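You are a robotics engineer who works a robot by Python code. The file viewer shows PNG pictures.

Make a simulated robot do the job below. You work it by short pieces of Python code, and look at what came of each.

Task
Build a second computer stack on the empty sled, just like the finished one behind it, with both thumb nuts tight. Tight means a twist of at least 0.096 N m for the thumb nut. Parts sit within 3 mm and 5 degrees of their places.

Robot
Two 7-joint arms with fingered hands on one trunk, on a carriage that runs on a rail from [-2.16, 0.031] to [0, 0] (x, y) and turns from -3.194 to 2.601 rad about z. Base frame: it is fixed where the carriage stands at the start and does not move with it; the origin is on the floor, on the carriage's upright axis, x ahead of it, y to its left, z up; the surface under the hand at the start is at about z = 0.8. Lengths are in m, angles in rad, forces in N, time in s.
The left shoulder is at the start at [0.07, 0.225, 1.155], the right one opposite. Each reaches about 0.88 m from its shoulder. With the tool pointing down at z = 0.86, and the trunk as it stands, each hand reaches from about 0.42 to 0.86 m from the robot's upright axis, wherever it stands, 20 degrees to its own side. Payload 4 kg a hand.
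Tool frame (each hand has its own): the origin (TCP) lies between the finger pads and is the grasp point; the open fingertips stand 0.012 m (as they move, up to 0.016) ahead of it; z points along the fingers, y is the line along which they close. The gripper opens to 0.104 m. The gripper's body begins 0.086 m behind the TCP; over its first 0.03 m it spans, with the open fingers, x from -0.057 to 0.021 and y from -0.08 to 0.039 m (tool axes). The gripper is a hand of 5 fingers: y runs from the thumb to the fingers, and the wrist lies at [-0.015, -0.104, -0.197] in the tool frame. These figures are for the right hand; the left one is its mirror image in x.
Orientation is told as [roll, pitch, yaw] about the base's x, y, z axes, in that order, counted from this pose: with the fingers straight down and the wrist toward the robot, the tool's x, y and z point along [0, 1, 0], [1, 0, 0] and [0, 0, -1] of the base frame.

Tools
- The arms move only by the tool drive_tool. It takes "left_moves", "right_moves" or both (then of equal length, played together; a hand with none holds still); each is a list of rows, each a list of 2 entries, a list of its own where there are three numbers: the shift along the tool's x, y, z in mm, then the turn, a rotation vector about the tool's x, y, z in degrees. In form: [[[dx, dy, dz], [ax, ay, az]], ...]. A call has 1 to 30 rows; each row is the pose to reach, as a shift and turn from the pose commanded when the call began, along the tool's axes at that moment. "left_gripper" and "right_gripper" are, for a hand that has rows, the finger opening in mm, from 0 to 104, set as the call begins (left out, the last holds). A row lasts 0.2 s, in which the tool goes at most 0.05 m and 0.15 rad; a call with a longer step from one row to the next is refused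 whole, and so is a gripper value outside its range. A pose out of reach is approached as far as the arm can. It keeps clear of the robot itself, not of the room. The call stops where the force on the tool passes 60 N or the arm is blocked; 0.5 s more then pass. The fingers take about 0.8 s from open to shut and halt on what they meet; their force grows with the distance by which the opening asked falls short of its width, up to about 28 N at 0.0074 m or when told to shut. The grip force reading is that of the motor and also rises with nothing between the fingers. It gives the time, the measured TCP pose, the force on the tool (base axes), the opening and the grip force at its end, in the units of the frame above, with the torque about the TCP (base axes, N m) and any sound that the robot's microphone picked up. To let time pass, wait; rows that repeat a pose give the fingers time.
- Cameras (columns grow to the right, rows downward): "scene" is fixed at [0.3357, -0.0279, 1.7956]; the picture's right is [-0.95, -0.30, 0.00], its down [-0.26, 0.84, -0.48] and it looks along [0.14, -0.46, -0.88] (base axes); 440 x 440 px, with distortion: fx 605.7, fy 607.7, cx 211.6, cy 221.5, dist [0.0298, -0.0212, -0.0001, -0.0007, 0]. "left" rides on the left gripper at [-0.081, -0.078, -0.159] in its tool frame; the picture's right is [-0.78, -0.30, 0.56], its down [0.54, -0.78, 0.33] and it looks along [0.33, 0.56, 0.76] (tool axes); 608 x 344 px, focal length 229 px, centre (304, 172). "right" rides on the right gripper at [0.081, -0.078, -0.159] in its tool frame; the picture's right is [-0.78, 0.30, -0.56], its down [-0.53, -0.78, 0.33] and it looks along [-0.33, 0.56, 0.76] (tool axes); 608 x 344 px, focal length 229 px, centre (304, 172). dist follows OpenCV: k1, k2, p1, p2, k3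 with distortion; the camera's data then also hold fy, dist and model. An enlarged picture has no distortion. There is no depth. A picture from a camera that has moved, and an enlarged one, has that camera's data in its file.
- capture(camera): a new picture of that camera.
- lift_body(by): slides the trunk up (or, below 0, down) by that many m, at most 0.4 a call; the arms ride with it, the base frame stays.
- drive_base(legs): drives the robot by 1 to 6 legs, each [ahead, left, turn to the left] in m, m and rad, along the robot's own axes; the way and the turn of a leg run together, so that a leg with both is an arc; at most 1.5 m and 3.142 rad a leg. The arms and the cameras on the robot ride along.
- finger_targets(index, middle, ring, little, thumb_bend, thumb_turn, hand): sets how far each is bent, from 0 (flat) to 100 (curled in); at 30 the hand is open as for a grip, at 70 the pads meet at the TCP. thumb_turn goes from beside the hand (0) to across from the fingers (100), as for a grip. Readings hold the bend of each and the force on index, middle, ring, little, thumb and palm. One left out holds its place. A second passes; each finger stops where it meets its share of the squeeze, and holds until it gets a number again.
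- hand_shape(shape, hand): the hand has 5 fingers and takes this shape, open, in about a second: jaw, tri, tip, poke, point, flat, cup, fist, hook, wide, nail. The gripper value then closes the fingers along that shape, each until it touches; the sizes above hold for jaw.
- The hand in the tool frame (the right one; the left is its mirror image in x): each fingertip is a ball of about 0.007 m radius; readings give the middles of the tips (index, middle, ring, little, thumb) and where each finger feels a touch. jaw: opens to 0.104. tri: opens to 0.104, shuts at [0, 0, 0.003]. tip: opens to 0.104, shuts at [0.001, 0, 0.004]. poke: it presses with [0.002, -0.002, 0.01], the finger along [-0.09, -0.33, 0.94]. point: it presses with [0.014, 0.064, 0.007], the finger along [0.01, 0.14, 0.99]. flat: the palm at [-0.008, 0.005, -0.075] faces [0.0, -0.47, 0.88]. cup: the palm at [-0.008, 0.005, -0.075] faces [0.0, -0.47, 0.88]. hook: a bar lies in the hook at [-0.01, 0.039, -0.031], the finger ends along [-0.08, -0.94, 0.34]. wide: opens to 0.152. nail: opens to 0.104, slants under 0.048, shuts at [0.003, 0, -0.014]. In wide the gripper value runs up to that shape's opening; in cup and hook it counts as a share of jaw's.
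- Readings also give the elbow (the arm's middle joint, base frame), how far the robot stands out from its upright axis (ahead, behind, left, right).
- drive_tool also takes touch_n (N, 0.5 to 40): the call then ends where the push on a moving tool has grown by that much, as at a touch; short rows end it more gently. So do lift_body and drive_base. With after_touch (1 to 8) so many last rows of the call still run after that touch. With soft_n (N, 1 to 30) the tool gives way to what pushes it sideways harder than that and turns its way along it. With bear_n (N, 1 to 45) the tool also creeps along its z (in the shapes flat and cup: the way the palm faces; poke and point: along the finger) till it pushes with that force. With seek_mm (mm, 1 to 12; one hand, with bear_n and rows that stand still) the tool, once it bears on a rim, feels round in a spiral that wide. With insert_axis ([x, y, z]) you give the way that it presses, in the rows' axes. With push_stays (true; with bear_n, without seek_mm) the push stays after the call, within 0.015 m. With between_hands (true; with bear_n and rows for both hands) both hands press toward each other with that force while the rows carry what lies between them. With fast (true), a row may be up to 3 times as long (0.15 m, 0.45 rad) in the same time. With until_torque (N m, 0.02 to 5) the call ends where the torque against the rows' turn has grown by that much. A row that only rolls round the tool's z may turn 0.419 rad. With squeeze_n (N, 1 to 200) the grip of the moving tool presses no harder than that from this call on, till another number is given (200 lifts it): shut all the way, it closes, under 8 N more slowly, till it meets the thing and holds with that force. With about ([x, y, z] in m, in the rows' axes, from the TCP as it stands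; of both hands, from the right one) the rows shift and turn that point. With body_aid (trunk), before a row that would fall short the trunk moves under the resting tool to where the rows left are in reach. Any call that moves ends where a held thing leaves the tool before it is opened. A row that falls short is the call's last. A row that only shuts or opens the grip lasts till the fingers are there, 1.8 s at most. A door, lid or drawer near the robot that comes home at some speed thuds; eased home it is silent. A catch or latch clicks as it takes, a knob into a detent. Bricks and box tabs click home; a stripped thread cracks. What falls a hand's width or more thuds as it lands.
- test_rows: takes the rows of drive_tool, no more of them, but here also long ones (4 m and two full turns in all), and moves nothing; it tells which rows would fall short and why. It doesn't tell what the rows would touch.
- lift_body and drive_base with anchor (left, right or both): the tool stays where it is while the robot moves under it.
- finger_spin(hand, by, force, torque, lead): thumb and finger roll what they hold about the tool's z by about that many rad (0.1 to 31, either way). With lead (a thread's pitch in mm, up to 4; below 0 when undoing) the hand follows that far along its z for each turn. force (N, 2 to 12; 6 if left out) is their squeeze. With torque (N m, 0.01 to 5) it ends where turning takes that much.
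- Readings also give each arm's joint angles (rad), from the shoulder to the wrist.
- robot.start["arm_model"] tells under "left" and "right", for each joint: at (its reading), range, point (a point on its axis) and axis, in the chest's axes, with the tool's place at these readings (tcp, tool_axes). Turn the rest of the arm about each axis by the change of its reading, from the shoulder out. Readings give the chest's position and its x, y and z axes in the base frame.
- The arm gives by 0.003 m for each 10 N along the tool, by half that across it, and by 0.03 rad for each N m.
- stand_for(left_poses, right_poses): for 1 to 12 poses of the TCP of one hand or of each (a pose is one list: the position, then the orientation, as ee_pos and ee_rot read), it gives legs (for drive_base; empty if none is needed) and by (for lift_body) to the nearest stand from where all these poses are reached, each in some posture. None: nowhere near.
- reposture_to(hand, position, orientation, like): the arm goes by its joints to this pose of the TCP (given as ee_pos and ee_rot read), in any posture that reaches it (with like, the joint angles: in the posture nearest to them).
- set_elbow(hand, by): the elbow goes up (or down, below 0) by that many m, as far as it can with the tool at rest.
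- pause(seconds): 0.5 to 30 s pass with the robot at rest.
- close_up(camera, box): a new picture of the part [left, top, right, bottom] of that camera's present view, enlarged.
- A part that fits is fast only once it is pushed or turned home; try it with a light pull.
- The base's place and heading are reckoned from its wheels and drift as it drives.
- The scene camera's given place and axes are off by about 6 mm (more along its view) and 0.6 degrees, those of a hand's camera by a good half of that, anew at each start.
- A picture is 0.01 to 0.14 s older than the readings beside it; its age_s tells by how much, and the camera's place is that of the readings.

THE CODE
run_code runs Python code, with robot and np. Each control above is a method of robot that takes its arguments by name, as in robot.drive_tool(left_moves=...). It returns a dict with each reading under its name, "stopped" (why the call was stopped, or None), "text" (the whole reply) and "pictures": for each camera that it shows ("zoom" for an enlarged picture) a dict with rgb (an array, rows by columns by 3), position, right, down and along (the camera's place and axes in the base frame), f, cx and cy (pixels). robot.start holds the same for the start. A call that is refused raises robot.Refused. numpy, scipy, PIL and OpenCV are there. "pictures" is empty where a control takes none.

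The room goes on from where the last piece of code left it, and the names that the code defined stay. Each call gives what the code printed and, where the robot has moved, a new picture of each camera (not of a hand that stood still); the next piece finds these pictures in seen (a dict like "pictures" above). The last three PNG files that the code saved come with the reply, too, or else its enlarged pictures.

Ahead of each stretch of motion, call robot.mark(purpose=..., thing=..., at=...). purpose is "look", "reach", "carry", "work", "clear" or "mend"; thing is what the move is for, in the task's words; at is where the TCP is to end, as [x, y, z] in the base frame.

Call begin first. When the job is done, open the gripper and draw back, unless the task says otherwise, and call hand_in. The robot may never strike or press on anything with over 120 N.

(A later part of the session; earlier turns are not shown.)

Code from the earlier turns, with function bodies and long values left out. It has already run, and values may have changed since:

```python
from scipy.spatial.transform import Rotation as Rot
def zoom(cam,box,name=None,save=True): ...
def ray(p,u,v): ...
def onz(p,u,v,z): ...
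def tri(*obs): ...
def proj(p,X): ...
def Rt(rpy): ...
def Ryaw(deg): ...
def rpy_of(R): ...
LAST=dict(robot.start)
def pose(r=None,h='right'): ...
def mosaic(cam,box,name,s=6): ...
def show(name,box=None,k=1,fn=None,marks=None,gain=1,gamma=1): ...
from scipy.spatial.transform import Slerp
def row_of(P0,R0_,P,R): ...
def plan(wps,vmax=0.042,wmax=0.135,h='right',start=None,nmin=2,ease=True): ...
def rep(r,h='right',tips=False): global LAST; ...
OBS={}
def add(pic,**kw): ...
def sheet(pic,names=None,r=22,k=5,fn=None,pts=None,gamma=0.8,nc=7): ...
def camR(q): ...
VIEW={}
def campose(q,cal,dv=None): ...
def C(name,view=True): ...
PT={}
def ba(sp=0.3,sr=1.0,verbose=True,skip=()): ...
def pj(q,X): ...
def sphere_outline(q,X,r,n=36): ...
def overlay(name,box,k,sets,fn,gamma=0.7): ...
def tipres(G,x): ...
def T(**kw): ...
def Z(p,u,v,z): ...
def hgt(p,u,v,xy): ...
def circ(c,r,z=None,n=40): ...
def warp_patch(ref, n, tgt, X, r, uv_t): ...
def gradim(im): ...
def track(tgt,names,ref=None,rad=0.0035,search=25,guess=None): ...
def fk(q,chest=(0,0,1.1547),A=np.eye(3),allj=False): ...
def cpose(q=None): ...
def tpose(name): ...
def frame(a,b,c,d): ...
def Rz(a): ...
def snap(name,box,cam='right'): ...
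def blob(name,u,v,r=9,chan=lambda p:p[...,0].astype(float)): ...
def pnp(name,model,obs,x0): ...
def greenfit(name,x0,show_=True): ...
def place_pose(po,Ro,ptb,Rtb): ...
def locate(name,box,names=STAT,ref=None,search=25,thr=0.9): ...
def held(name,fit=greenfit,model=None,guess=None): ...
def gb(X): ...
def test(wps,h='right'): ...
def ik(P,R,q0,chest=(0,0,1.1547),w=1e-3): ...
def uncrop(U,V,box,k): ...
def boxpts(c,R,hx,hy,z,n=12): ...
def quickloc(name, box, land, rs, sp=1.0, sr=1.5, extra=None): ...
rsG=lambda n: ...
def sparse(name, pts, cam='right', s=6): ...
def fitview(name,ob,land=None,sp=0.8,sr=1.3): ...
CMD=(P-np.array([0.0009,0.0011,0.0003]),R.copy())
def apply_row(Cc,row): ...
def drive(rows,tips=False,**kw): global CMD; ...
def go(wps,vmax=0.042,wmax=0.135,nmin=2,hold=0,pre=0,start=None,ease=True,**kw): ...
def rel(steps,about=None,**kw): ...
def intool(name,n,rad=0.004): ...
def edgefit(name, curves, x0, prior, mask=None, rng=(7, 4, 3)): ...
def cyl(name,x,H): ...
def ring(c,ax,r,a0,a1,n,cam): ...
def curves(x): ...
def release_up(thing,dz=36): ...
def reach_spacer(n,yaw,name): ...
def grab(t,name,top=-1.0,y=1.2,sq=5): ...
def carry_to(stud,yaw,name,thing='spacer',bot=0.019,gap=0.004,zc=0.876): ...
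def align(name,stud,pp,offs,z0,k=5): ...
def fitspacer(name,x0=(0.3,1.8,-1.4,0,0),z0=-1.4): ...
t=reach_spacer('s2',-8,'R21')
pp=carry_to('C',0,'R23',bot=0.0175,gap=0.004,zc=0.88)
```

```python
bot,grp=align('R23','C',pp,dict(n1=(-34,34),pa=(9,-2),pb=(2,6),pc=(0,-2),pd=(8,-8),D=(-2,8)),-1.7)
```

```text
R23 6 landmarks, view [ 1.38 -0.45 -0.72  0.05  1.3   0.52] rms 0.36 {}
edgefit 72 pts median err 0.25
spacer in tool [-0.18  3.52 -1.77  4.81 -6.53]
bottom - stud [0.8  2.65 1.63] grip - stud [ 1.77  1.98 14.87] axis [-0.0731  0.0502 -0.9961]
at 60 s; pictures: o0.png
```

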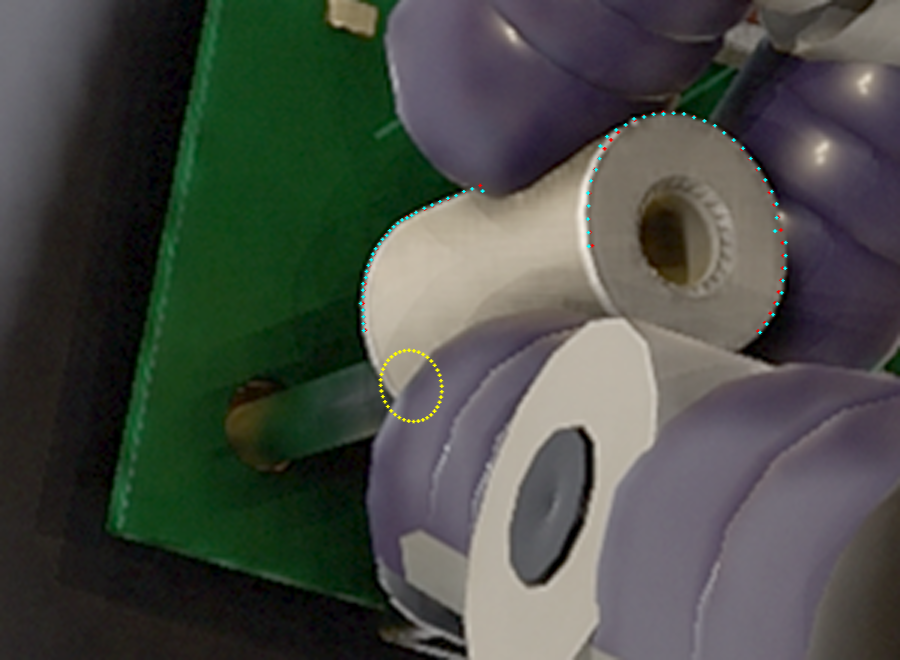

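```python
st=[(-0.8,-1.6,0),(-1.2,-2.3,-0.5),(-1.2,-2.3,-1.8),(-1.2,-2.3,-3.3),(-1.2,-2.3,-4.8),(-1.4,-2.2,-7.5),(-1.7,-2.0,-11.5),(-1.8,-2,-16),(-1.8,-2,-19)]
r=rel(st,touch_n=3,tips=True)
sparse('R24',[cpose()[0]])
show('R24',box=[1600,1100,1950,1450],k=2,gamma=.7,fn='b.png')
```

```text
9 rows t 61.9 stop: None | P [ 0.4064 -0.4288  0.8418] rpy [ 0.17  0.34 -0.06] F [0.4, 0.6, 0.9] T [-0.03, 0.04, 0.01] gap 0.0005 grip 4.6 ff [3.7, 3.8, 0.1, 0.1, 6.0, 0.0]
[[  8.5   9.8   4.7]
 [ -8.8   8.1   3.2]
 [-25.1  -4.9 -63.7]
 [-36.9  -6.3 -68.7]
 [ -0.2  -7.9   3.1]] [68.0, 69.0, 100.0, 100.0, 70.0, 100.0]
right_touch [[0.005, 0.0073, 0.0034], [-0.0045, 0.0041, 0.0051], None, None, [0.0004, -0.0031, 0.0036]]
   err [0.7 0.1 0.7] [ 0.11  0.3  -0.2 ]   cam-TCP [ 406.8 -429.1  842.2] [ 0.14  0.38 -0.24]
at 62 s; pictures: scene, right, b.png
```

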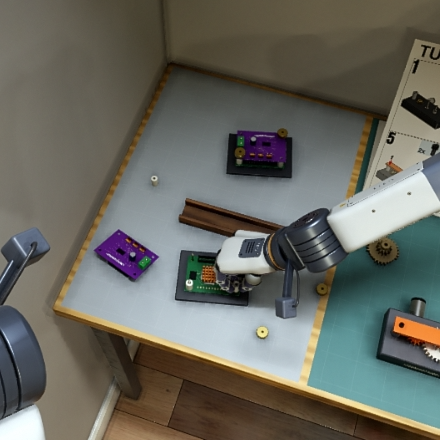

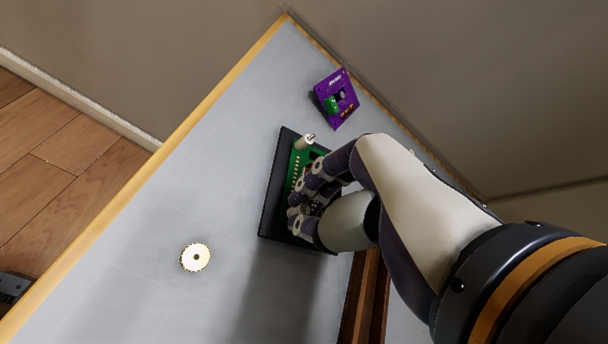

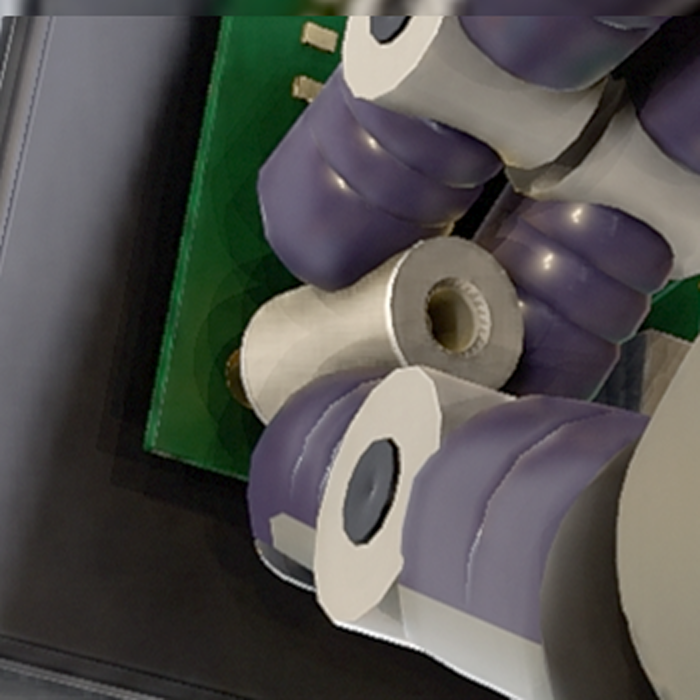

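```python
release_up('spacer',dz=32)
t=reach_spacer('s1',-12,'R25')
print(LAST['right_elbow'],LAST['right_joint angles'],LAST['chest position'])
snap('S25',[176,238,256,310],'scene'); show('S25',k=2,gamma=.7)
```

```text
4 rows t 64.0 stop: None | P [ 0.4061 -0.4279  0.8728] rpy [ 0.17  0.34 -0.06] F [-0.5, 0.4, 0.1] T [0.01, -0.02, 0.05] gap 0.0256 grip 0.1 ff [0.0, 0.1, 0.0, 0.0, 0.0, 0.1]
   err [0.2 0.2 0.4] [-0.04  0.2  -0.06]   cam-TCP [ 406.5 -429.4  874.5] [ 0.01  0.34 -0.13]
11 rows t 66.6 stop: None | P [ 0.6207 -0.5972  0.8214] rpy [  0.06   0.11 -11.97] F [0.8, -0.5, 0.9] T [-0.04, -0.02, 0.0] gap 0.0319 grip 0.1 ff [0.1, 0.1, 0.0, 0.0, 0.1, 0.0]
   err [1.  1.2 0.4] [-0.11  0.08 -0.09]   cam-TCP [ 621.1 -597.9  822.2] [ -0.12   0.05 -12.09]
s1 0.95 R1 [1814.2 1284.5] d [0.5 0.3]
[-1.5237  0.5601  2.5393]
[0.2083, -0.501, 1.012] [0.675, 0.972, -0.407, 1.04, 1.011, -0.979, -0.023] [-0.0003, 0.0006, 1.1565]
at 67 s; pictures: scene, right, b.png, S25.png
```

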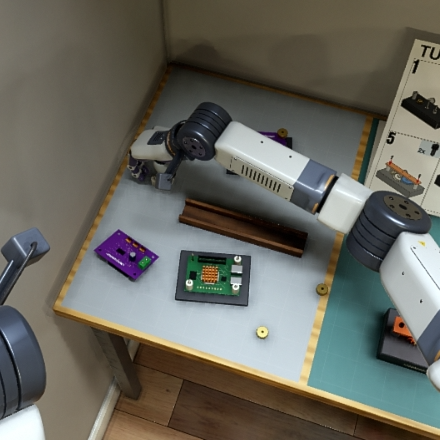

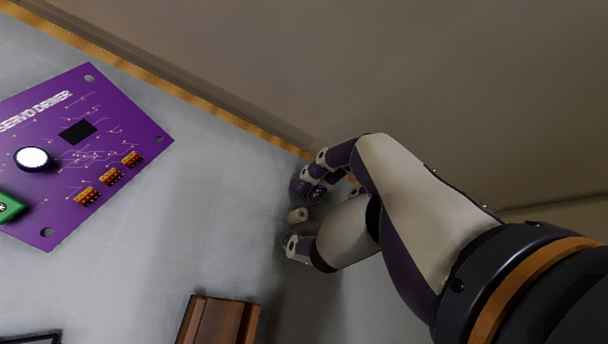

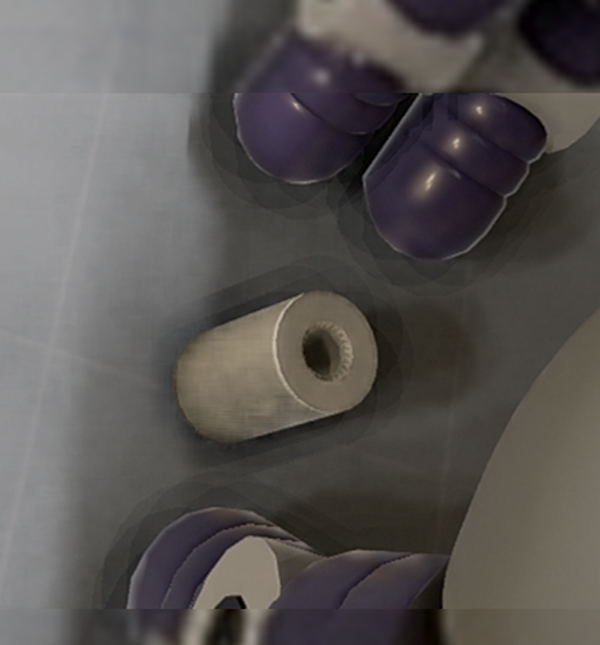

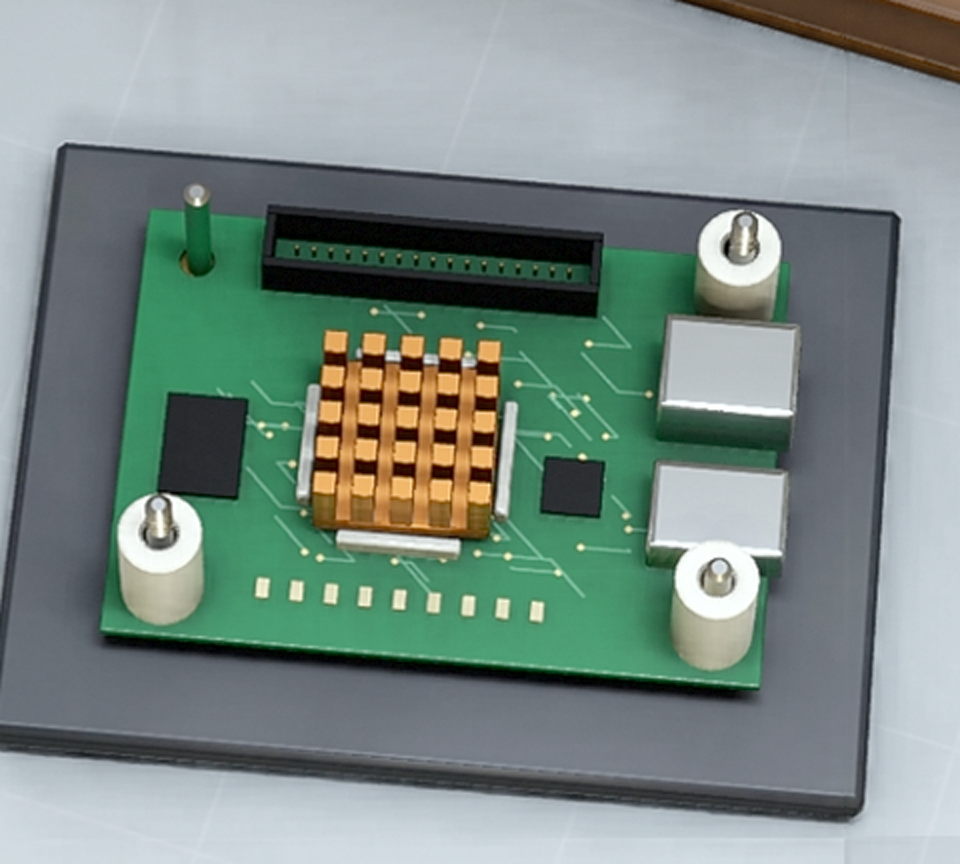

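```python
grab(t,'R26',top=-1.3,y=1.6)
ff=LAST['right_finger forces']
if ff[4]>2 and min(ff[:2])>0.5:
    pp=carry_to('A',10,'R27',bot=0.0177,gap=0.005,zc=0.874)
```

```text
6 rows t 68.3 stop: None | P [ 0.6195 -0.5992  0.8171] rpy [ -0.06   0.11 -12.09] F [-0.6, -0.2, 0.8] T [-0.01, -0.01, 0.01] gap 0.0007 grip 5.0 ff [3.1, 3.9, 0.0, 0.0, 5.7, 0.0]
[[  8.8   6.9   4.9]
 [ -7.6   6.7   4.1]
 [-24.6  -7.1 -58.7]
 [-36.2  -7.8 -65.2]
 [  0.7  -9.9   3.2]] [68.0, 69.0, 97.0, 98.0, 68.0, 100.0]
right_touch [[0.0054, 0.0042, 0.0036], [-0.0044, 0.0038, 0.0039], None, None, [0.0003, -0.0046, 0.0031]]
   err [-0.4  0.6  0. ] [-0.06  0.03 -0.09]   cam-TCP [ 618.  -599.5  818.2] [ -0.09   0.03 -12.1 ]
9 rows t 70.7 stop: None | P [ 0.4956 -0.4596  0.8619] rpy [ 0.29 -0.23  9.63] F [-0.5, 0.1, 0.3] T [-0.01, 0.02, 0.03] gap 0.0003 grip 4.9 ff [3.3, 3.8, 0.0, 0.0, 5.9, 0.1]
[[  8.8   6.9   4.9]
 [ -7.6   6.7   4.1]
 [-24.5  -5.8 -64.3]
 [-37.1  -6.3 -68.2]
 [  1.  -11.    3.1]] [69.0, 69.0, 100.0, 100.0, 68.0, 100.0]
right_touch [[0.0047, 0.0031, 0.0042], [-0.0051, 0.0044, 0.0038], None, None, [0.0007, -0.005, 0.0025]]
   err [-1.7 -0.   0.2] [ 0.23 -0.2  -0.23]   cam-TCP [ 495.3 -462.2  862.4] [ 0.2  -0.23  9.77]
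at 71 s; pictures: scene, right, b.png, sheet_R27.png
```

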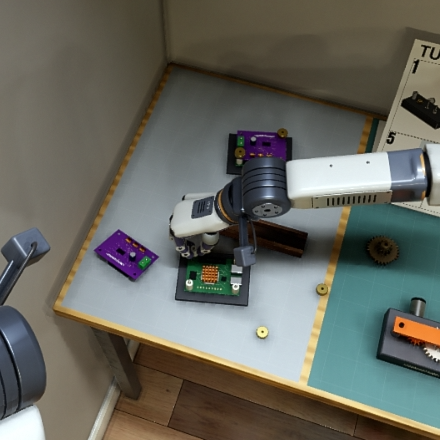

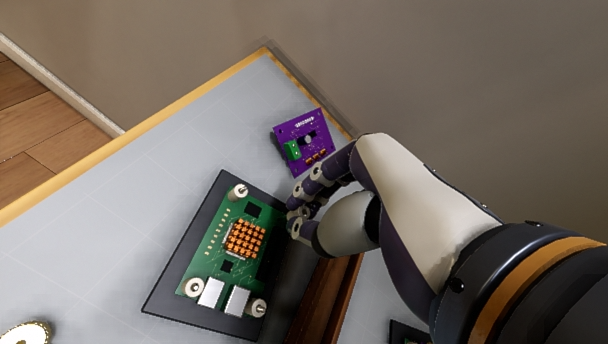

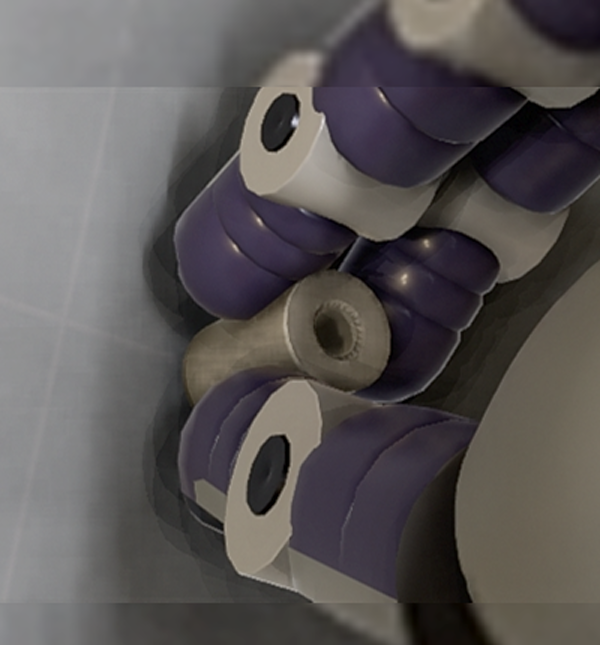

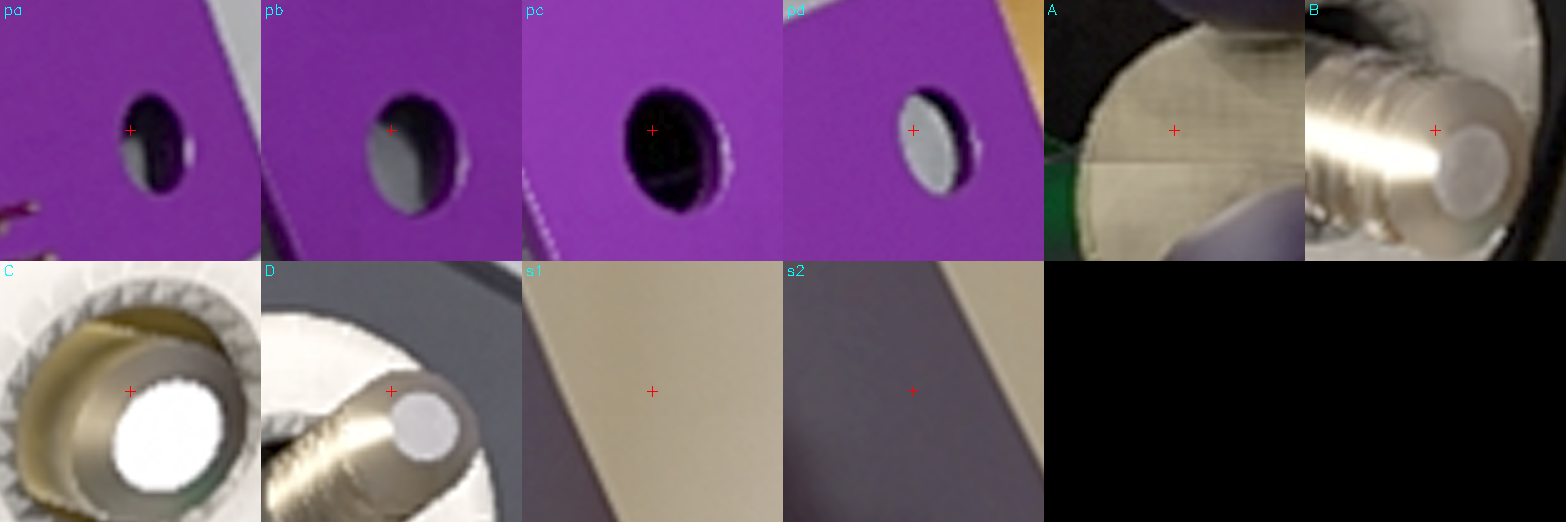

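```python
bot,grp=align('R27','A',pp,dict(pa=(24,14),pb=(23,24),pc=(23,20),pd=(24,11),B=(37,41),C=(38,45),D=(33,35)),-1.7)
```

```text
R27 7 landmarks, view [ 0.55  1.2  -0.29  0.42  1.08 -0.35] rms 0.37 {}
edgefit 71 pts median err 0.26
spacer in tool [-0.68  1.36 -1.75  2.02 -8.54]
bottom - stud [-3.34 -0.24  5.38] grip - stud [-2.21 -0.37 18.63] axis [-0.0849  0.0099 -0.9963]
at 71 s; pictures: o0.png
```

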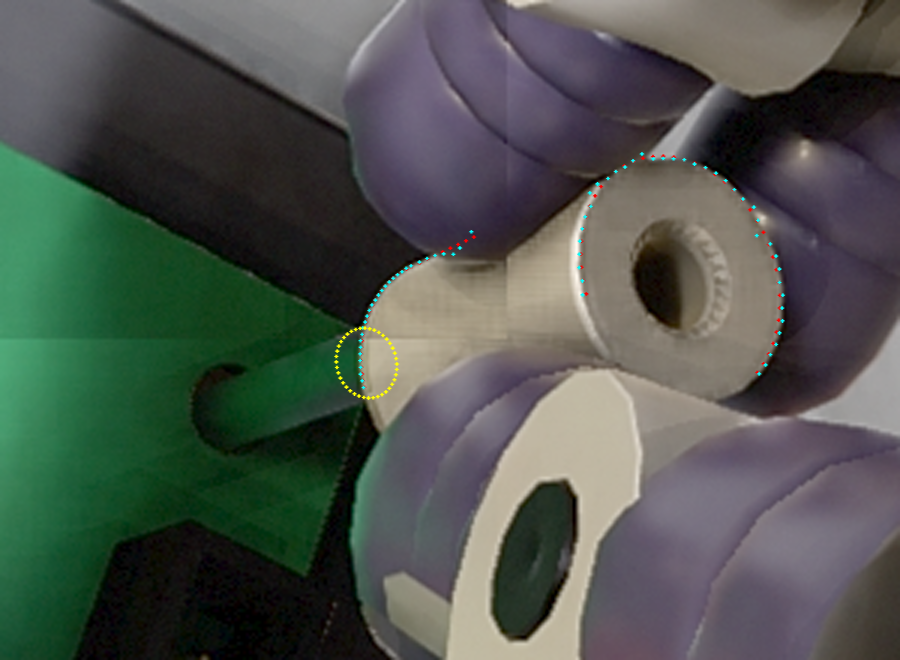

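```python
st=[(1.6,0.3,-1.5),(2.4,0.4,-3.3),(2.4,0.4,-5),(2.4,0.4,-6.5),(2.4,0.4,-8),(2.1,0.4,-10.5),(1.7,0.4,-14.5),(1.5,0.4,-19),(1.5,0.4,-22.5)]
r=rel(st,touch_n=3,tips=True)
sparse('R28',[cpose()[0]])
show('R28',box=[1600,1100,1950,1450],k=2,gamma=.7,fn='b.png')
```

```text
9 rows t 72.9 stop: None | P [ 0.5    -0.4614  0.8374] rpy [ 0.29 -0.23  9.63] F [-2.1, -0.3, -0.2] T [-0.02, -0.01, 0.0] gap 0.0007 grip 5.2 ff [3.1, 3.6, 0.1, 0.0, 6.6, 0.1]
[[  9.4   6.1   4.1]
 [ -7.6   6.7   4.1]
 [-24.5  -5.8 -64.3]
 [-37.1  -6.3 -68.2]
 [  1.  -11.    3.1]] [69.0, 70.0, 100.0, 100.0, 68.0, 100.0]
right_touch [[0.0054, 0.0028, 0.0036], [-0.0055, 0.0029, 0.0038], None, None, [0.0011, -0.0052, 0.0033]]
   err [ 1.6  0.1 -1.2] [ 0.05 -0.15 -0.25]   cam-TCP [ 499.9 -460.5  838.9] [ 0.06 -0.2   9.7 ]
at 73 s; pictures: scene, right, b.png
```

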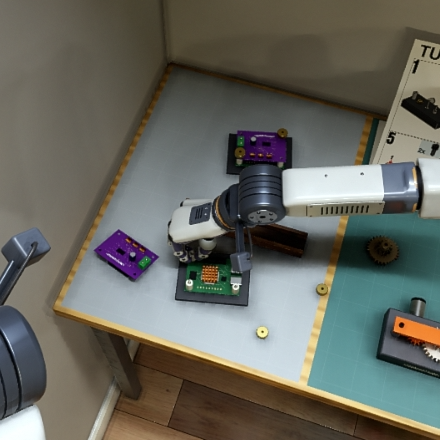

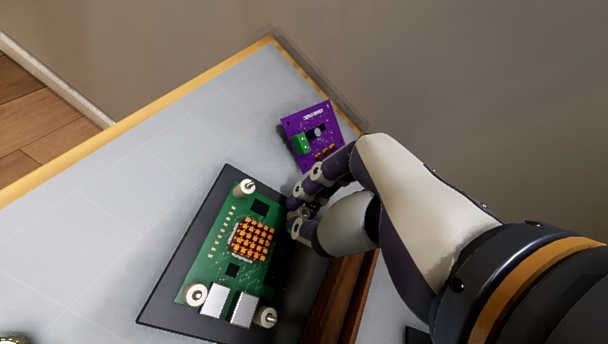

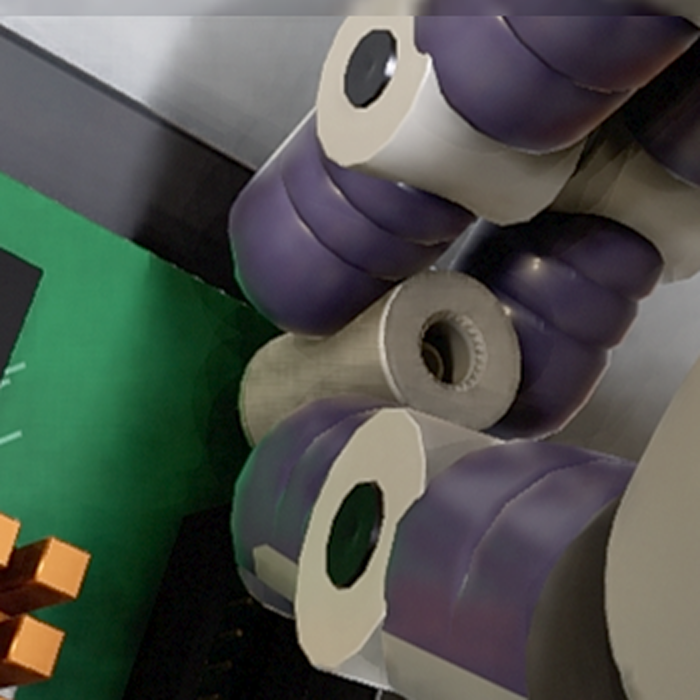

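```python
o=track('R21p',['pa','pb','pc','pd','s2'],search=20)
sheet('R21p',pts=o,r=55,k=2,nc=5)
show('R21p',box=[320,660,720,960],k=2.5,fn='a.png')
show('R7',box=[600,840,860,1020],k=4,fn='b.png')
```

```text
pa 0.87 R0 [1255.9  450.1] d [11.1 -4.6]
pb 0.30 R20 [719.4 983.1] d [-5.8  7.5]
pd 0.79 S0 [961.8 140.3] d [11.8 -0.3]
s2 0.95 R0 [1744.9  696. ] d [ 4.7 -1.5]
at 73 s; pictures: sheet_R21p.png, a.png, b.png
```

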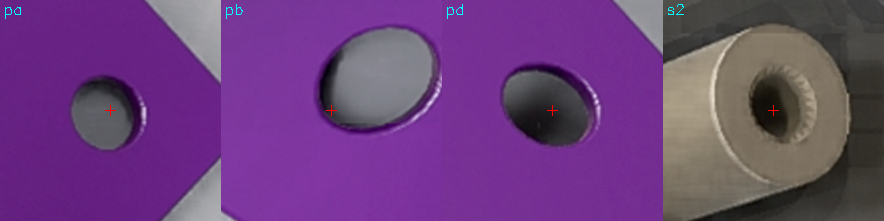

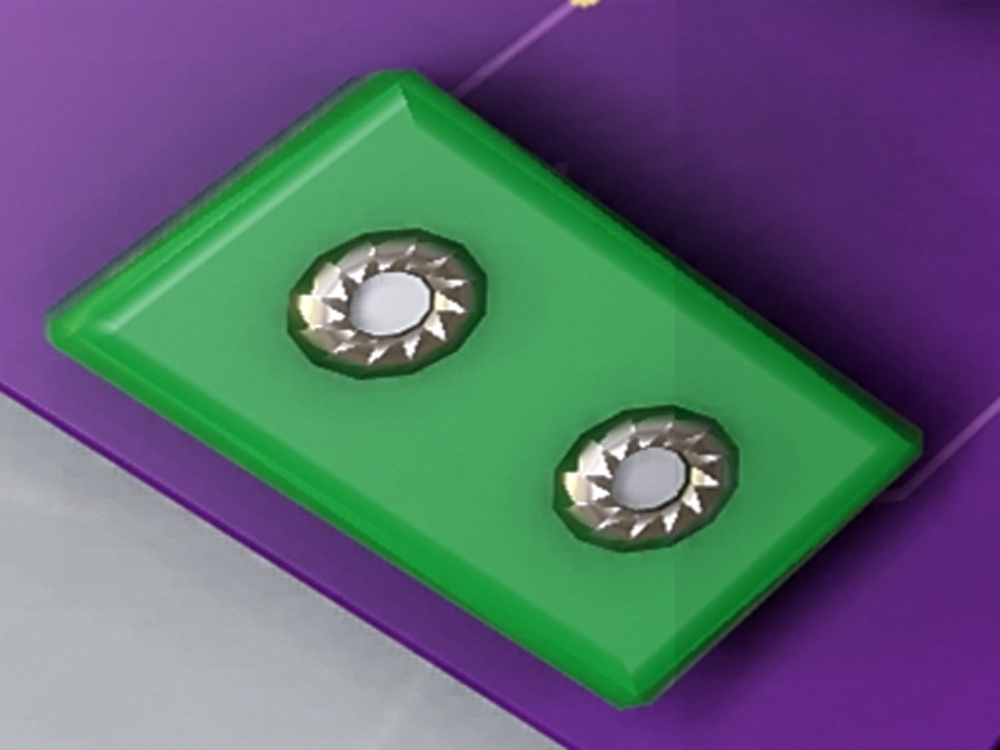

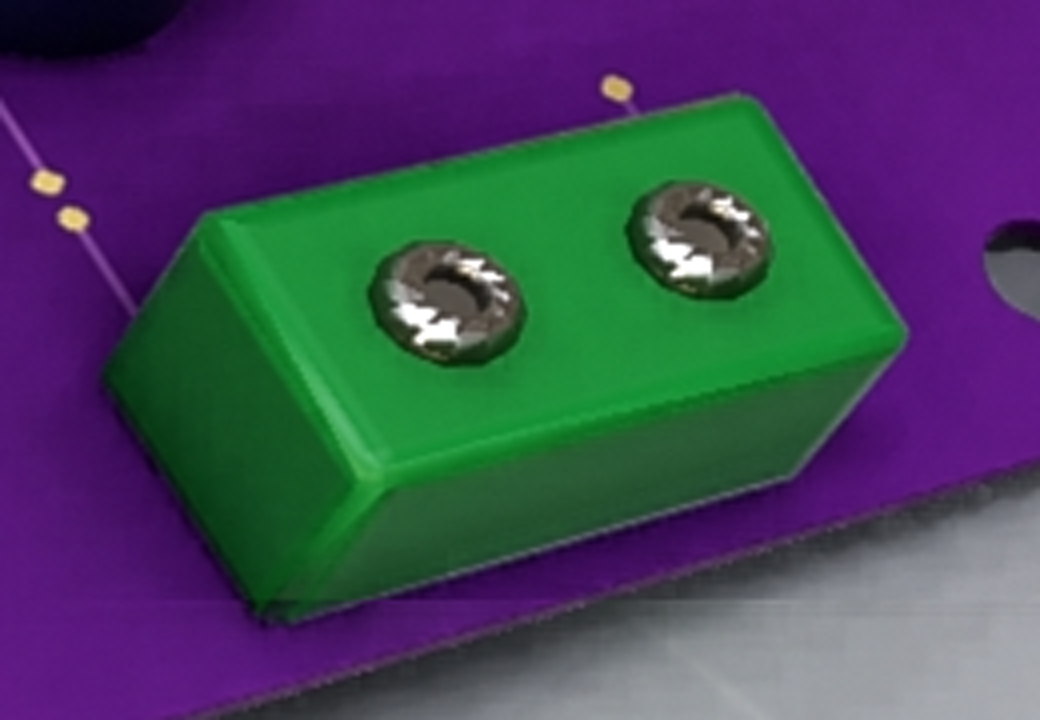

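```python
add('R21p',pa=o['pa']+[-1,1.5],pb=o['pb']+[24.5,-14.5],pd=o['pd']+[-0.7,-2.2],pc=(234.5,624.5),s2=o['s2']+[4,-2],cap=(590/.8,470/.8))
add('R7',pc=pj(C('R7'),PT['pc'])[0])
del OBS['R7']['pc']
ba(sp=0.7,sr=1.3,verbose=False); print(VIEW['R21p'])
def rigid(A,B):
    A=np.array(A);B=np.array(B);r,_=Rot.align_vectors(B-B.mean(0),A-A.mean(0));R=r.as_matrix();t=B.mean(0)-R@A.mean(0)
    print('rigid res',((A@R.T+t-B)*1e3).round(2).tolist());return t,R
HOLES={'A':np.array([.04,-.026,0]),'B':np.array([-.04,-.026,0]),'C':np.array([-.04,.026,0]),'D':np.array([.04,.026,0])}
PO,PR=rigid(list(HOLES.values()),[PT[n] for n in ('pc','pd','pa','pb')])
print(PO,Rot.from_matrix(PR).as_euler('xyz',degrees=True))
def pb_(X): return (PR.T@(np.array(X[0])*1e-3-PO)*1e3).round(1),X[1]
a=lambda U,V:uncrop(U,V,[320,660],2.5); b=lambda U,V:uncrop(U,V,[600,840],4)
print('block',pb_(T(R21p=a(48,330),R7=b(372,485))),pb_(T(R21p=a(398,70),R7=b(205,215))),pb_(T(R21p=a(922,440),R7=b(745,95))),pb_(T(R21p=a(632,708),R7=b(908,338))))
print('cap',PR.T@(PT['cap']-PO)*1e3)
def onplane(name,u,v,O,R,h=0):
    o_,d=ray(C(name),u+.5,v+.5);n=R[:,2];t=((O+n*h-o_)@n)/(d@n);return R.T@(o_+t*d-O)
PF={}
raw=[(739,198),(684,241),(758,259),(788,245),(690,291),(575,300),(504,369),(620,390),(786,362),(835,334),(869,330),(880,376),(907,396),(428,449),(480,445),(463,491),(456,516),(443,526),(598,636),(669,628),(728,553),(742,492),(814,486),(395,426),(649,514),(771,451),(823,434)]
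yel=lambda p:p[...,1].astype(float)
pts={}
for i,(u,v) in enumerate(raw):
    bb=blob('R21p',u/.8,v/.8,r=9,chan=yel)
    if bb is not None: PF['v%d'%i]=onplane('R21p',*bb,PO,PR);pts['v%d'%i]=bb
print({k:(v*1e3).round(1).tolist()[:2] for k,v in PF.items()})
# check against other views
for nm_ in ('R7','R3','R4'):
    q=C(nm_);d=[]
    for n in PF:
        uv=pj(q,PO+PR@PF[n])[0];bb=blob(nm_,*uv,r=8,chan=yel)
        if bb is not None: d.append(bb-uv)
    d=np.array(d);print(nm_,len(d),np.median(d,0),np.median(abs(d-np.median(d,0)),0))
q=C('R7')
overlay('R7',[80,440,950,1100],1.3,[pj(q,boxpts(PO+PR@[.004,-.026,0],PR,.023,.003,-0.0166,n=20)),pj(q,boxpts(PO,PR,.048,.034,0,n=20))],'o0.png',gamma=.5)
```

```text
cost 48.0 scene [-1.39 -2.61  0.33  0.86  7.28 -4.48] right [-1.23 -1.15 -7.93 -2.71  1.02 -1.92] sd [0.42 0.38 0.67 1.28 0.82 1.63]
[-0.8486  0.3981  0.0498  0.3756  0.2183  0.0106]
rigid res [[-0.03, 0.07, -0.06], [0.01, 0.01, 0.08], [0.05, -0.06, -0.09], [-0.04, -0.03, 0.07]]
[ 0.6168 -0.44    0.8112] [-16.1036  -0.1232 161.4993]
block (array([ 45.8, -10.9,  12. ]), [0.12, 0.12]) (array([ 34.4, -10.7,  12.4]), [0.05, 0.05]) (array([34.2, 10.6, 11.9]), [0.03, 0.03]) (array([45.8, 10.6, 12. ]), [0.08, 0.08])
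cap [15.9146 -3.9002 15.0774]
{'v0': [-27.0, -18.6], 'v1': [-16.9, -18.2], 'v2': [-22.6, -10.6], 'v3': [-27.2, -9.5], 'v4': [-12.3, -12.6], 'v5': [-1.3, -20.1], 'v6': [10.4, -18.4], 'v7': [3.4, -8.1], 'v8': [-14.5, 3.0], 'v9': [-22.6, 4.7], 'v10': [-26.9, 7.4], 'v11': [-22.9, 13.6], 'v12': [-23.6, 18.8], 'v13': [22.6, -16.1], 'v14': [18.9, -13.0], 'v15': [23.8, -10.0], 'v16': [26.3, -8.3], 'v17': [28.0, -8.3], 'v18': [27.6, 13.5], 'v19': [22.0, 19.0], 'v20': [10.4, 17.3], 'v21': [3.1, 12.4], 'v22': [-4.0, 18.7], 'v23': [22.7, -20.3], 'v24': [12.3, 6.3], 'v25': [-3.6, 11.0], 'v26': [-10.4, 14.2]}
R7 27 [ 1.0039 -0.4817] [0.077  0.1325]
R3 25 [ 1.0408 -0.6865] [0.0815 0.1339]
R4 27 [ 0.2625 -0.4157] [0.1057 0.1089]
at 73 s; pictures: o0.png
```

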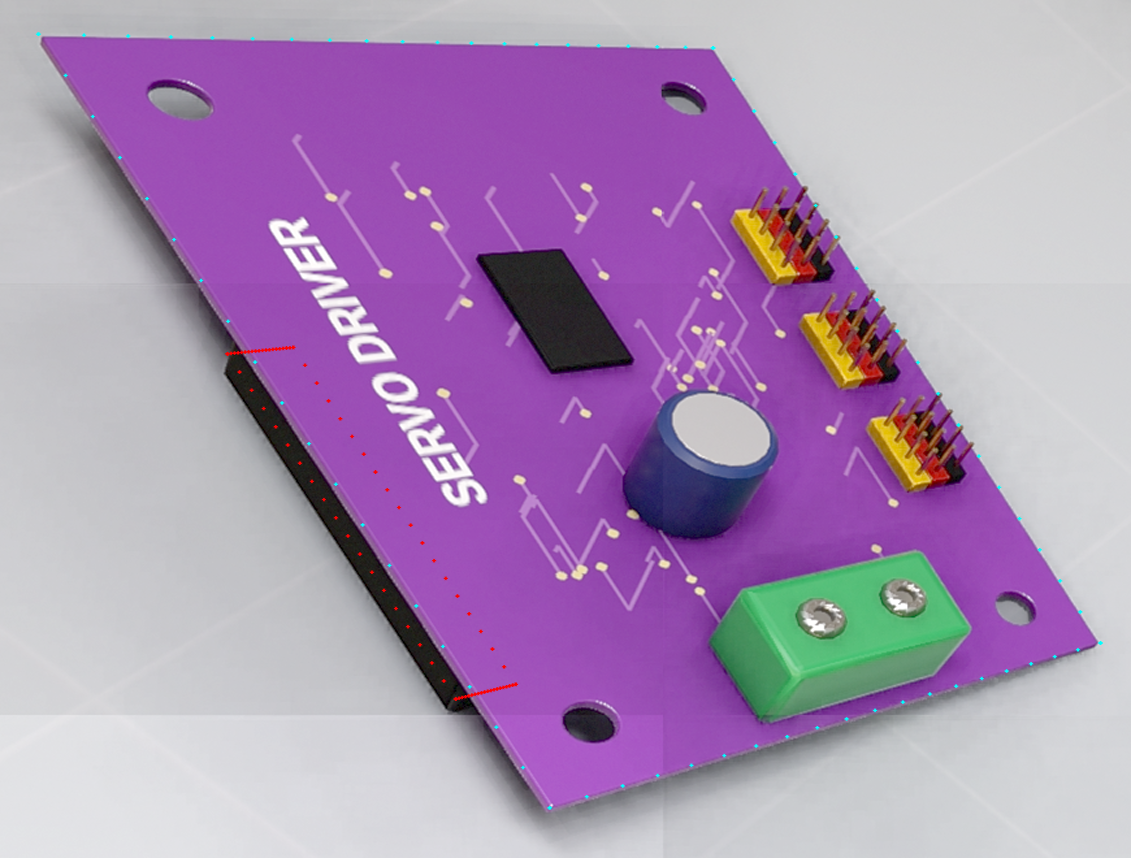

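```python
FL=np.diag([1.,-1,-1])
Rg=PR@FL; Pg=PO+PR@[0.040,0,0.0123]; nrm=PR[:,2]
SO,SA=frame(*[PT[n] for n in 'ABCD'])
Rf=Rz(SA)@FL; Pf=np.r_[SO[:2],0.8365]+Rz(SA)@[0.04,0,0.0123]
print(Pg,np.degrees(rpy_of(Rg)),Pf,np.degrees(rpy_of(Rf)))
P,R=CMD
test([(P+[0,0,0.035],R),(Pg+nrm*0.05,Rg),(Pg,Rg),(Pg+[0,0,0.03],Rg),((0.565,-0.43,0.895),Ryaw(35)),((0.53,-0.433,0.897),Ryaw(-30)),(Pf+[0,0,0.04],Rf),(Pf,Rf)])
q,e=ik(Pg,Rg,np.array(LAST['right_joint angles']));print(q,e,fk(q,allj=True)[2])
```

```text
[ 0.5778 -0.4305  0.8231] [  0.1283 -16.1036  71.4637] [ 0.4935 -0.436   0.8488] [  0.       0.     -77.6608]
every row is in reach
[ 0.7244  0.7854 -0.2426  0.855   1.6672 -1.6132 -1.5474] 5.855094478077311e-06 [[ 0.07   -0.155   1.1547]
 [ 0.07   -0.225   1.1547]
 [ 0.1178 -0.2971  1.1007]
 [ 0.246  -0.4621  0.985 ]
 [ 0.3384 -0.5093  0.9744]
 [ 0.5432 -0.5825  0.9836]
 [ 0.5571 -0.5407  0.9506]]
at 73 s; pictures: scene
```

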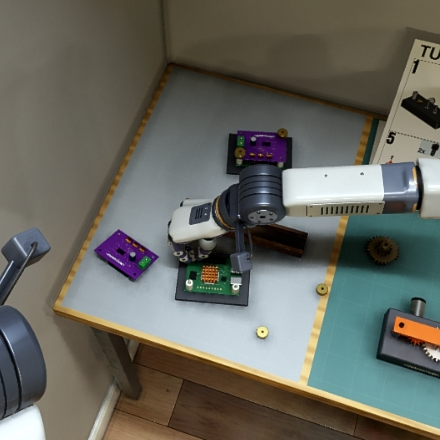

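```python
release_up('spacer',dz=32)
robot.mark(purpose='reach',thing='purple servo driver board',at=[float(v) for v in Pg])
sl=Slerp([0,1],Rot.from_matrix([CMD[1],Rg]))
r=go([((0.54,-0.448,0.882),sl(.6).as_matrix()),(Pg+nrm*0.035,Rg),(Pg+nrm*0.005,Rg)],grip=38,hold=1,tips=True)
snap('R29',[200,130,400,330]); show('R29',gamma=.7)
snap('S29',[176,238,256,310],'scene'); show('S29',k=2,gamma=.7)
print(r['right_elbow'],r['right_joint angles'])
```

```text
4 rows t 74.9 stop: None | P [ 0.4996 -0.4596  0.872 ] rpy [ 0.29 -0.11  9.63] F [0.8, -0.6, -0.5] T [0.0, -0.02, 0.0] gap 0.0263 grip 0.1 ff [0.1, 0.0, 0.0, 0.1, 0.1, 0.1]
   err [ 0.8 -0.2  0.7] [ 0.17  0.02 -0.11]   cam-TCP [ 499.3 -461.8  872.1] [ 0.21 -0.08  9.8 ]
11 rows t 77.5 stop: None | P [ 0.5769 -0.4297  0.8251] rpy [  0.17 -16.33  71.28] F [1.1, 0.4, 0.2] T [0.0, 0.0, 0.01] gap 0.0374 grip 0.1 ff [0.1, 0.0, 0.0, 0.0, 0.0, 0.1]
[[  8.7  25.8   3.4]
 [ -8.7  26.8   4.6]
 [-25.2  -6.8 -55.9]
 [-36.2  -8.  -61.8]
 [ -0.2 -27.    2.6]] [55.0, 55.0, 95.0, 96.0, 56.0, 100.0]
   err [ 0.6  0.5 -2.8] [ 0.42 -0.24 -0.24]   cam-TCP [ 578.2 -431.7  824.9] [  0.03 -16.58  71.25]
[0.2425, -0.4742, 0.9981] [0.742, 0.831, -0.361, 0.859, 1.778, -1.564, -1.552]
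at 77 s; pictures: scene, right, R29.png, S29.png
```

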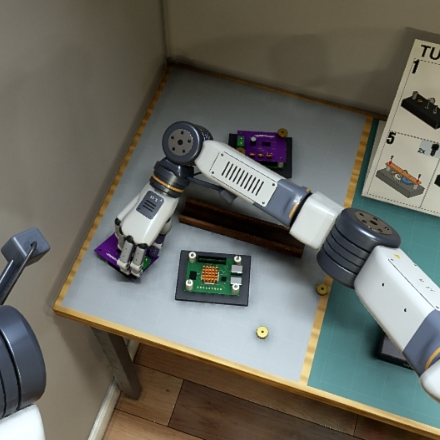

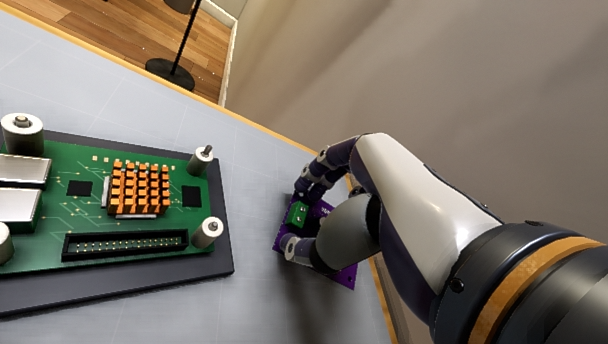

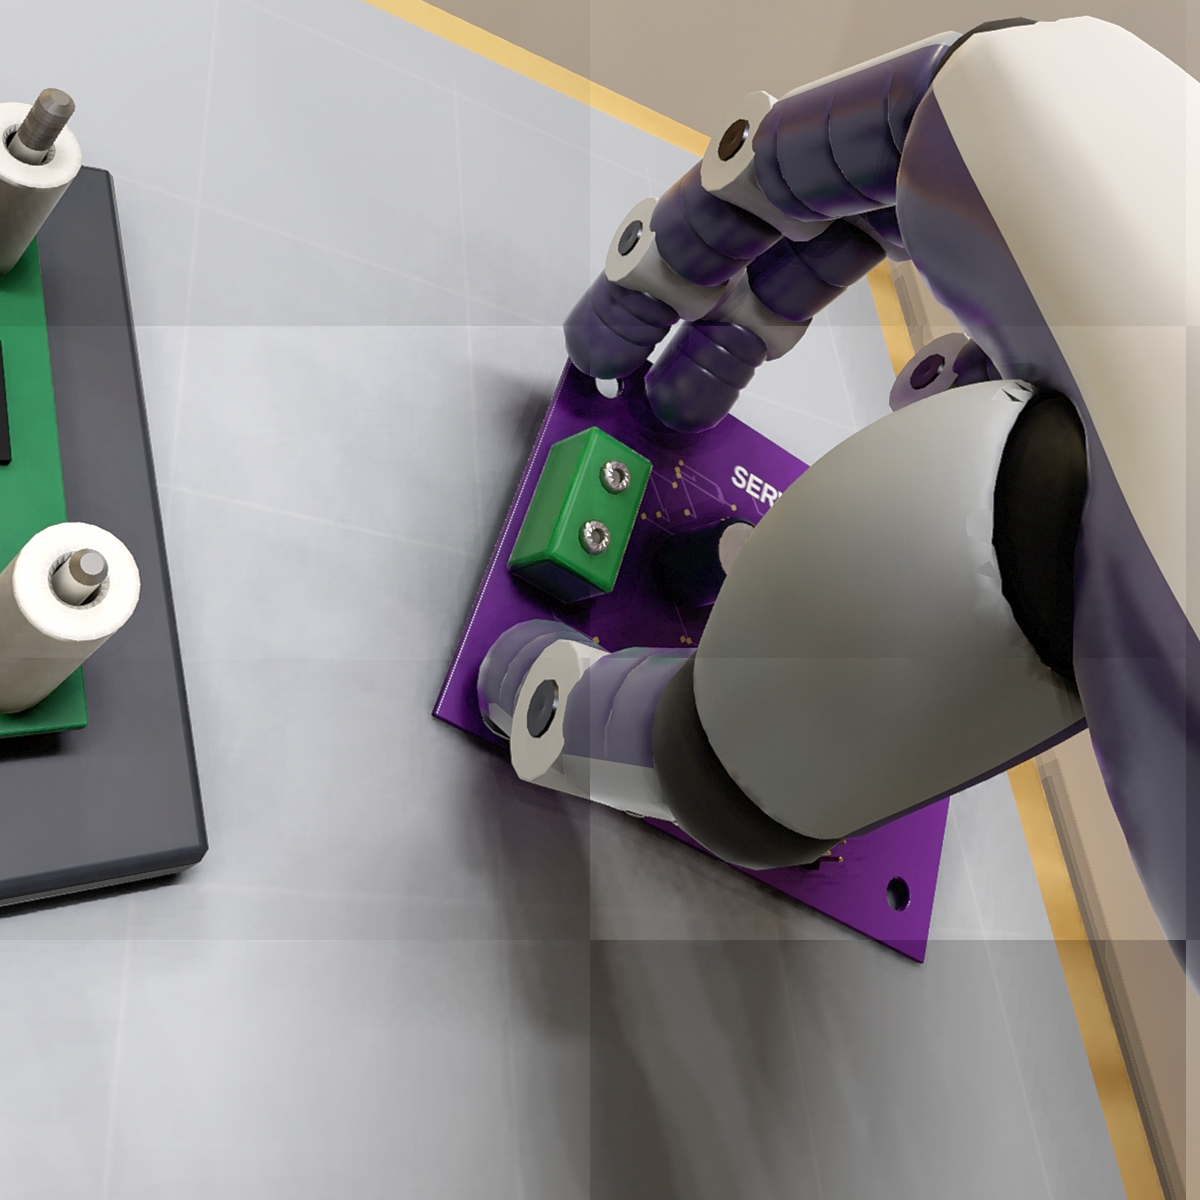

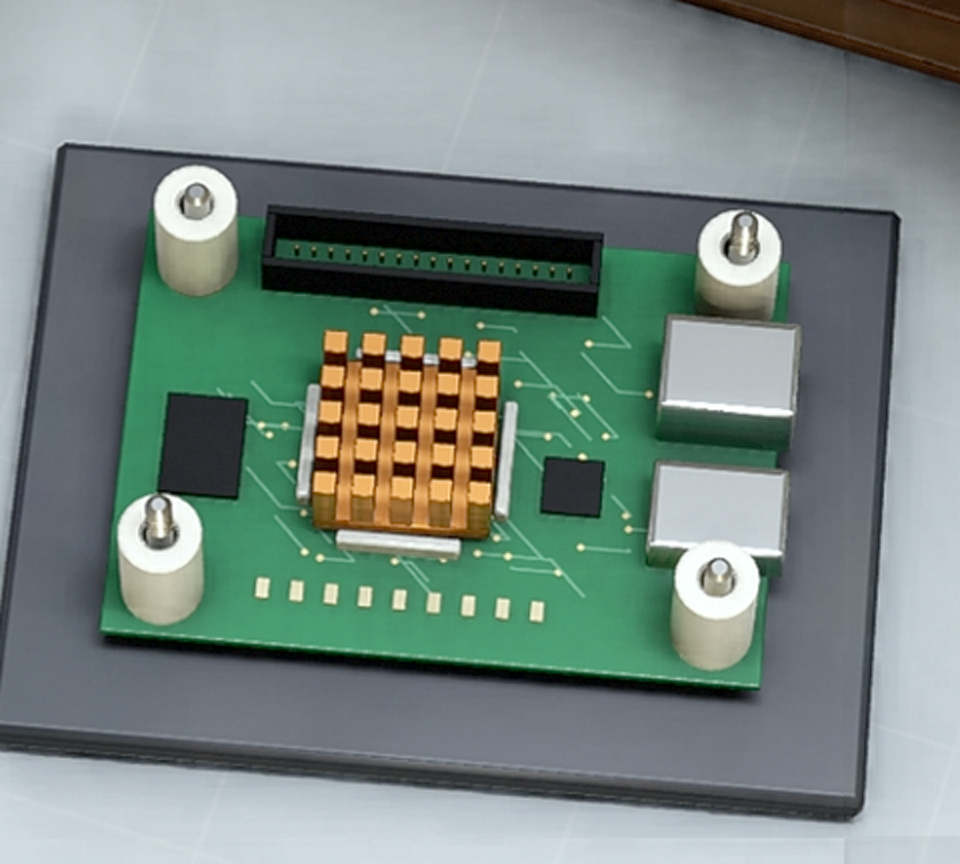

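```python
q=C('R29');PL={n:PO+PR@v for n,v in PF.items()}
ob={}
for n in ('v13','v14','v15','v16','v17','v23','v6','v18'):
    uv=pj(q,PL[n])[0];print(n,uv.round(1))
pp={n:pj(q,PT[n])[0] for n in ('A','D','pa','pc')}
pp.update({n:pj(q,PL[n])[0] for n in ('v13','v14','v15','v16','v17','v23','v6','v18')})
sheet('R29',pts=pp,r=24,k=5,nc=6,gamma=.5)
```

```text
v13 [674.8 476.5]
v14 [687. 504.]
v15 [658.9 505.9]
v16 [643.8 507.6]
v17 [635.6 502.9]
v23 [681.  454.5]
v6 [733.7 499.4]
v18 [596.4 631.4]
at 77 s; pictures: sheet_R29.png
```

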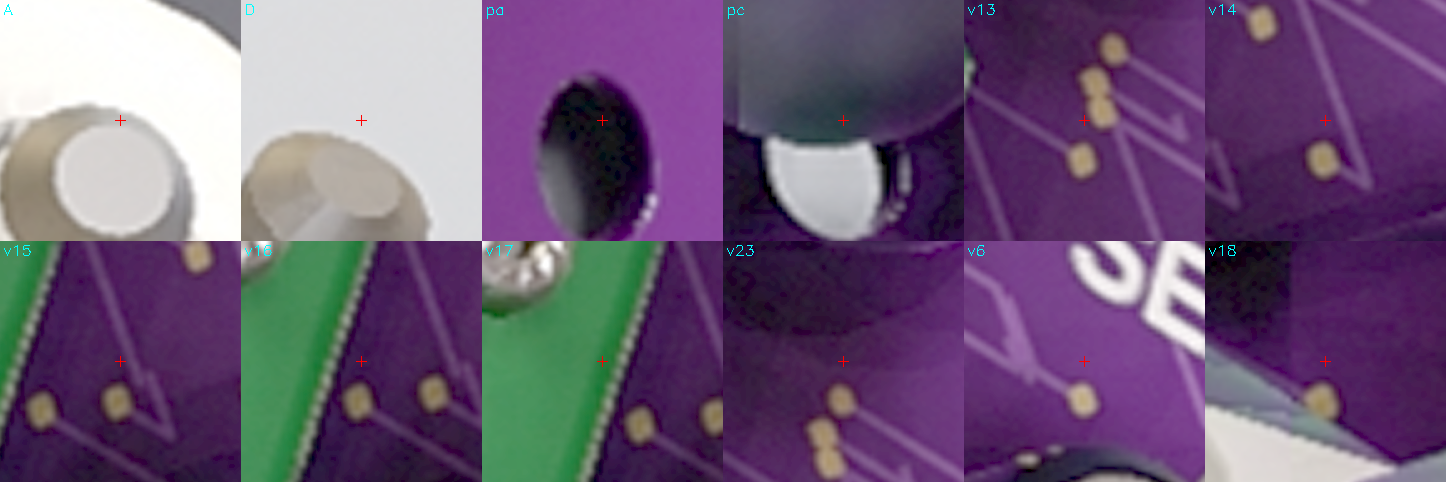

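```python
offs=dict(A=(-5,59),D=(-5,59),pa=(-6,42),v13=(-2,40),v14=(-2,40),v15=(-2,41),v16=(-3,41),v23=(-2,40),v6=(-1,40))
P,R=fitview('R29',{n:pp[n]+np.array(v)/5 for n,v in offs.items()},land=PL)
t=R.T@(Pg-P)*1e3; w=np.degrees(Rot.from_matrix(R.T@Rg).as_rotvec());print(t,w)
row=[[float(v) for v in t*[0.8,0.8,1]],[float(v) for v in w*0.6]]
r=drive([row]*7,grip=0,squeeze_n=11,tips=True)
snap('R30',[255,170,375,295]); show('R30',k=1.4,gamma=.6)
```

```text
R29 9 landmarks, view [-0.2   0.72  0.79  0.58  0.27  1.29] rms 0.29 {}
[ 0.1634 -0.5261  2.5735] [ 0.5035  0.1136 -0.1377]
7 rows t 79.3 stop: None | P [ 0.5781 -0.4308  0.8217] rpy [  0.4  -15.7   71.33] F [-0.1, -0.4, -0.7] T [-0.02, -0.01, 0.04] gap 0.017 grip 9.6 ff [5.3, 2.0, 0.1, 0.0, 6.8, 0.0]
[[  9.2  17.6   3.9]
 [ -8.5  11.    3.1]
 [-25.4  -6.6 -61.1]
 [-35.9  -8.  -66.8]
 [ -1.2 -14.5   1.8]] [62.0, 67.0, 99.0, 100.0, 63.0, 100.0]
right_touch [[0.0088, 0.0132, 0.0039], [-0.003, 0.0114, 0.0024], None, None, [0.0001, -0.01, 0.0044]]
   err [ 0.8 -0.1 -2.6] [-0.1   0.11 -0.24]   cam-TCP [ 578.1 -431.5  822.3] [  0.23 -15.77  71.24]
at 79 s; pictures: scene, right, R30.png
```

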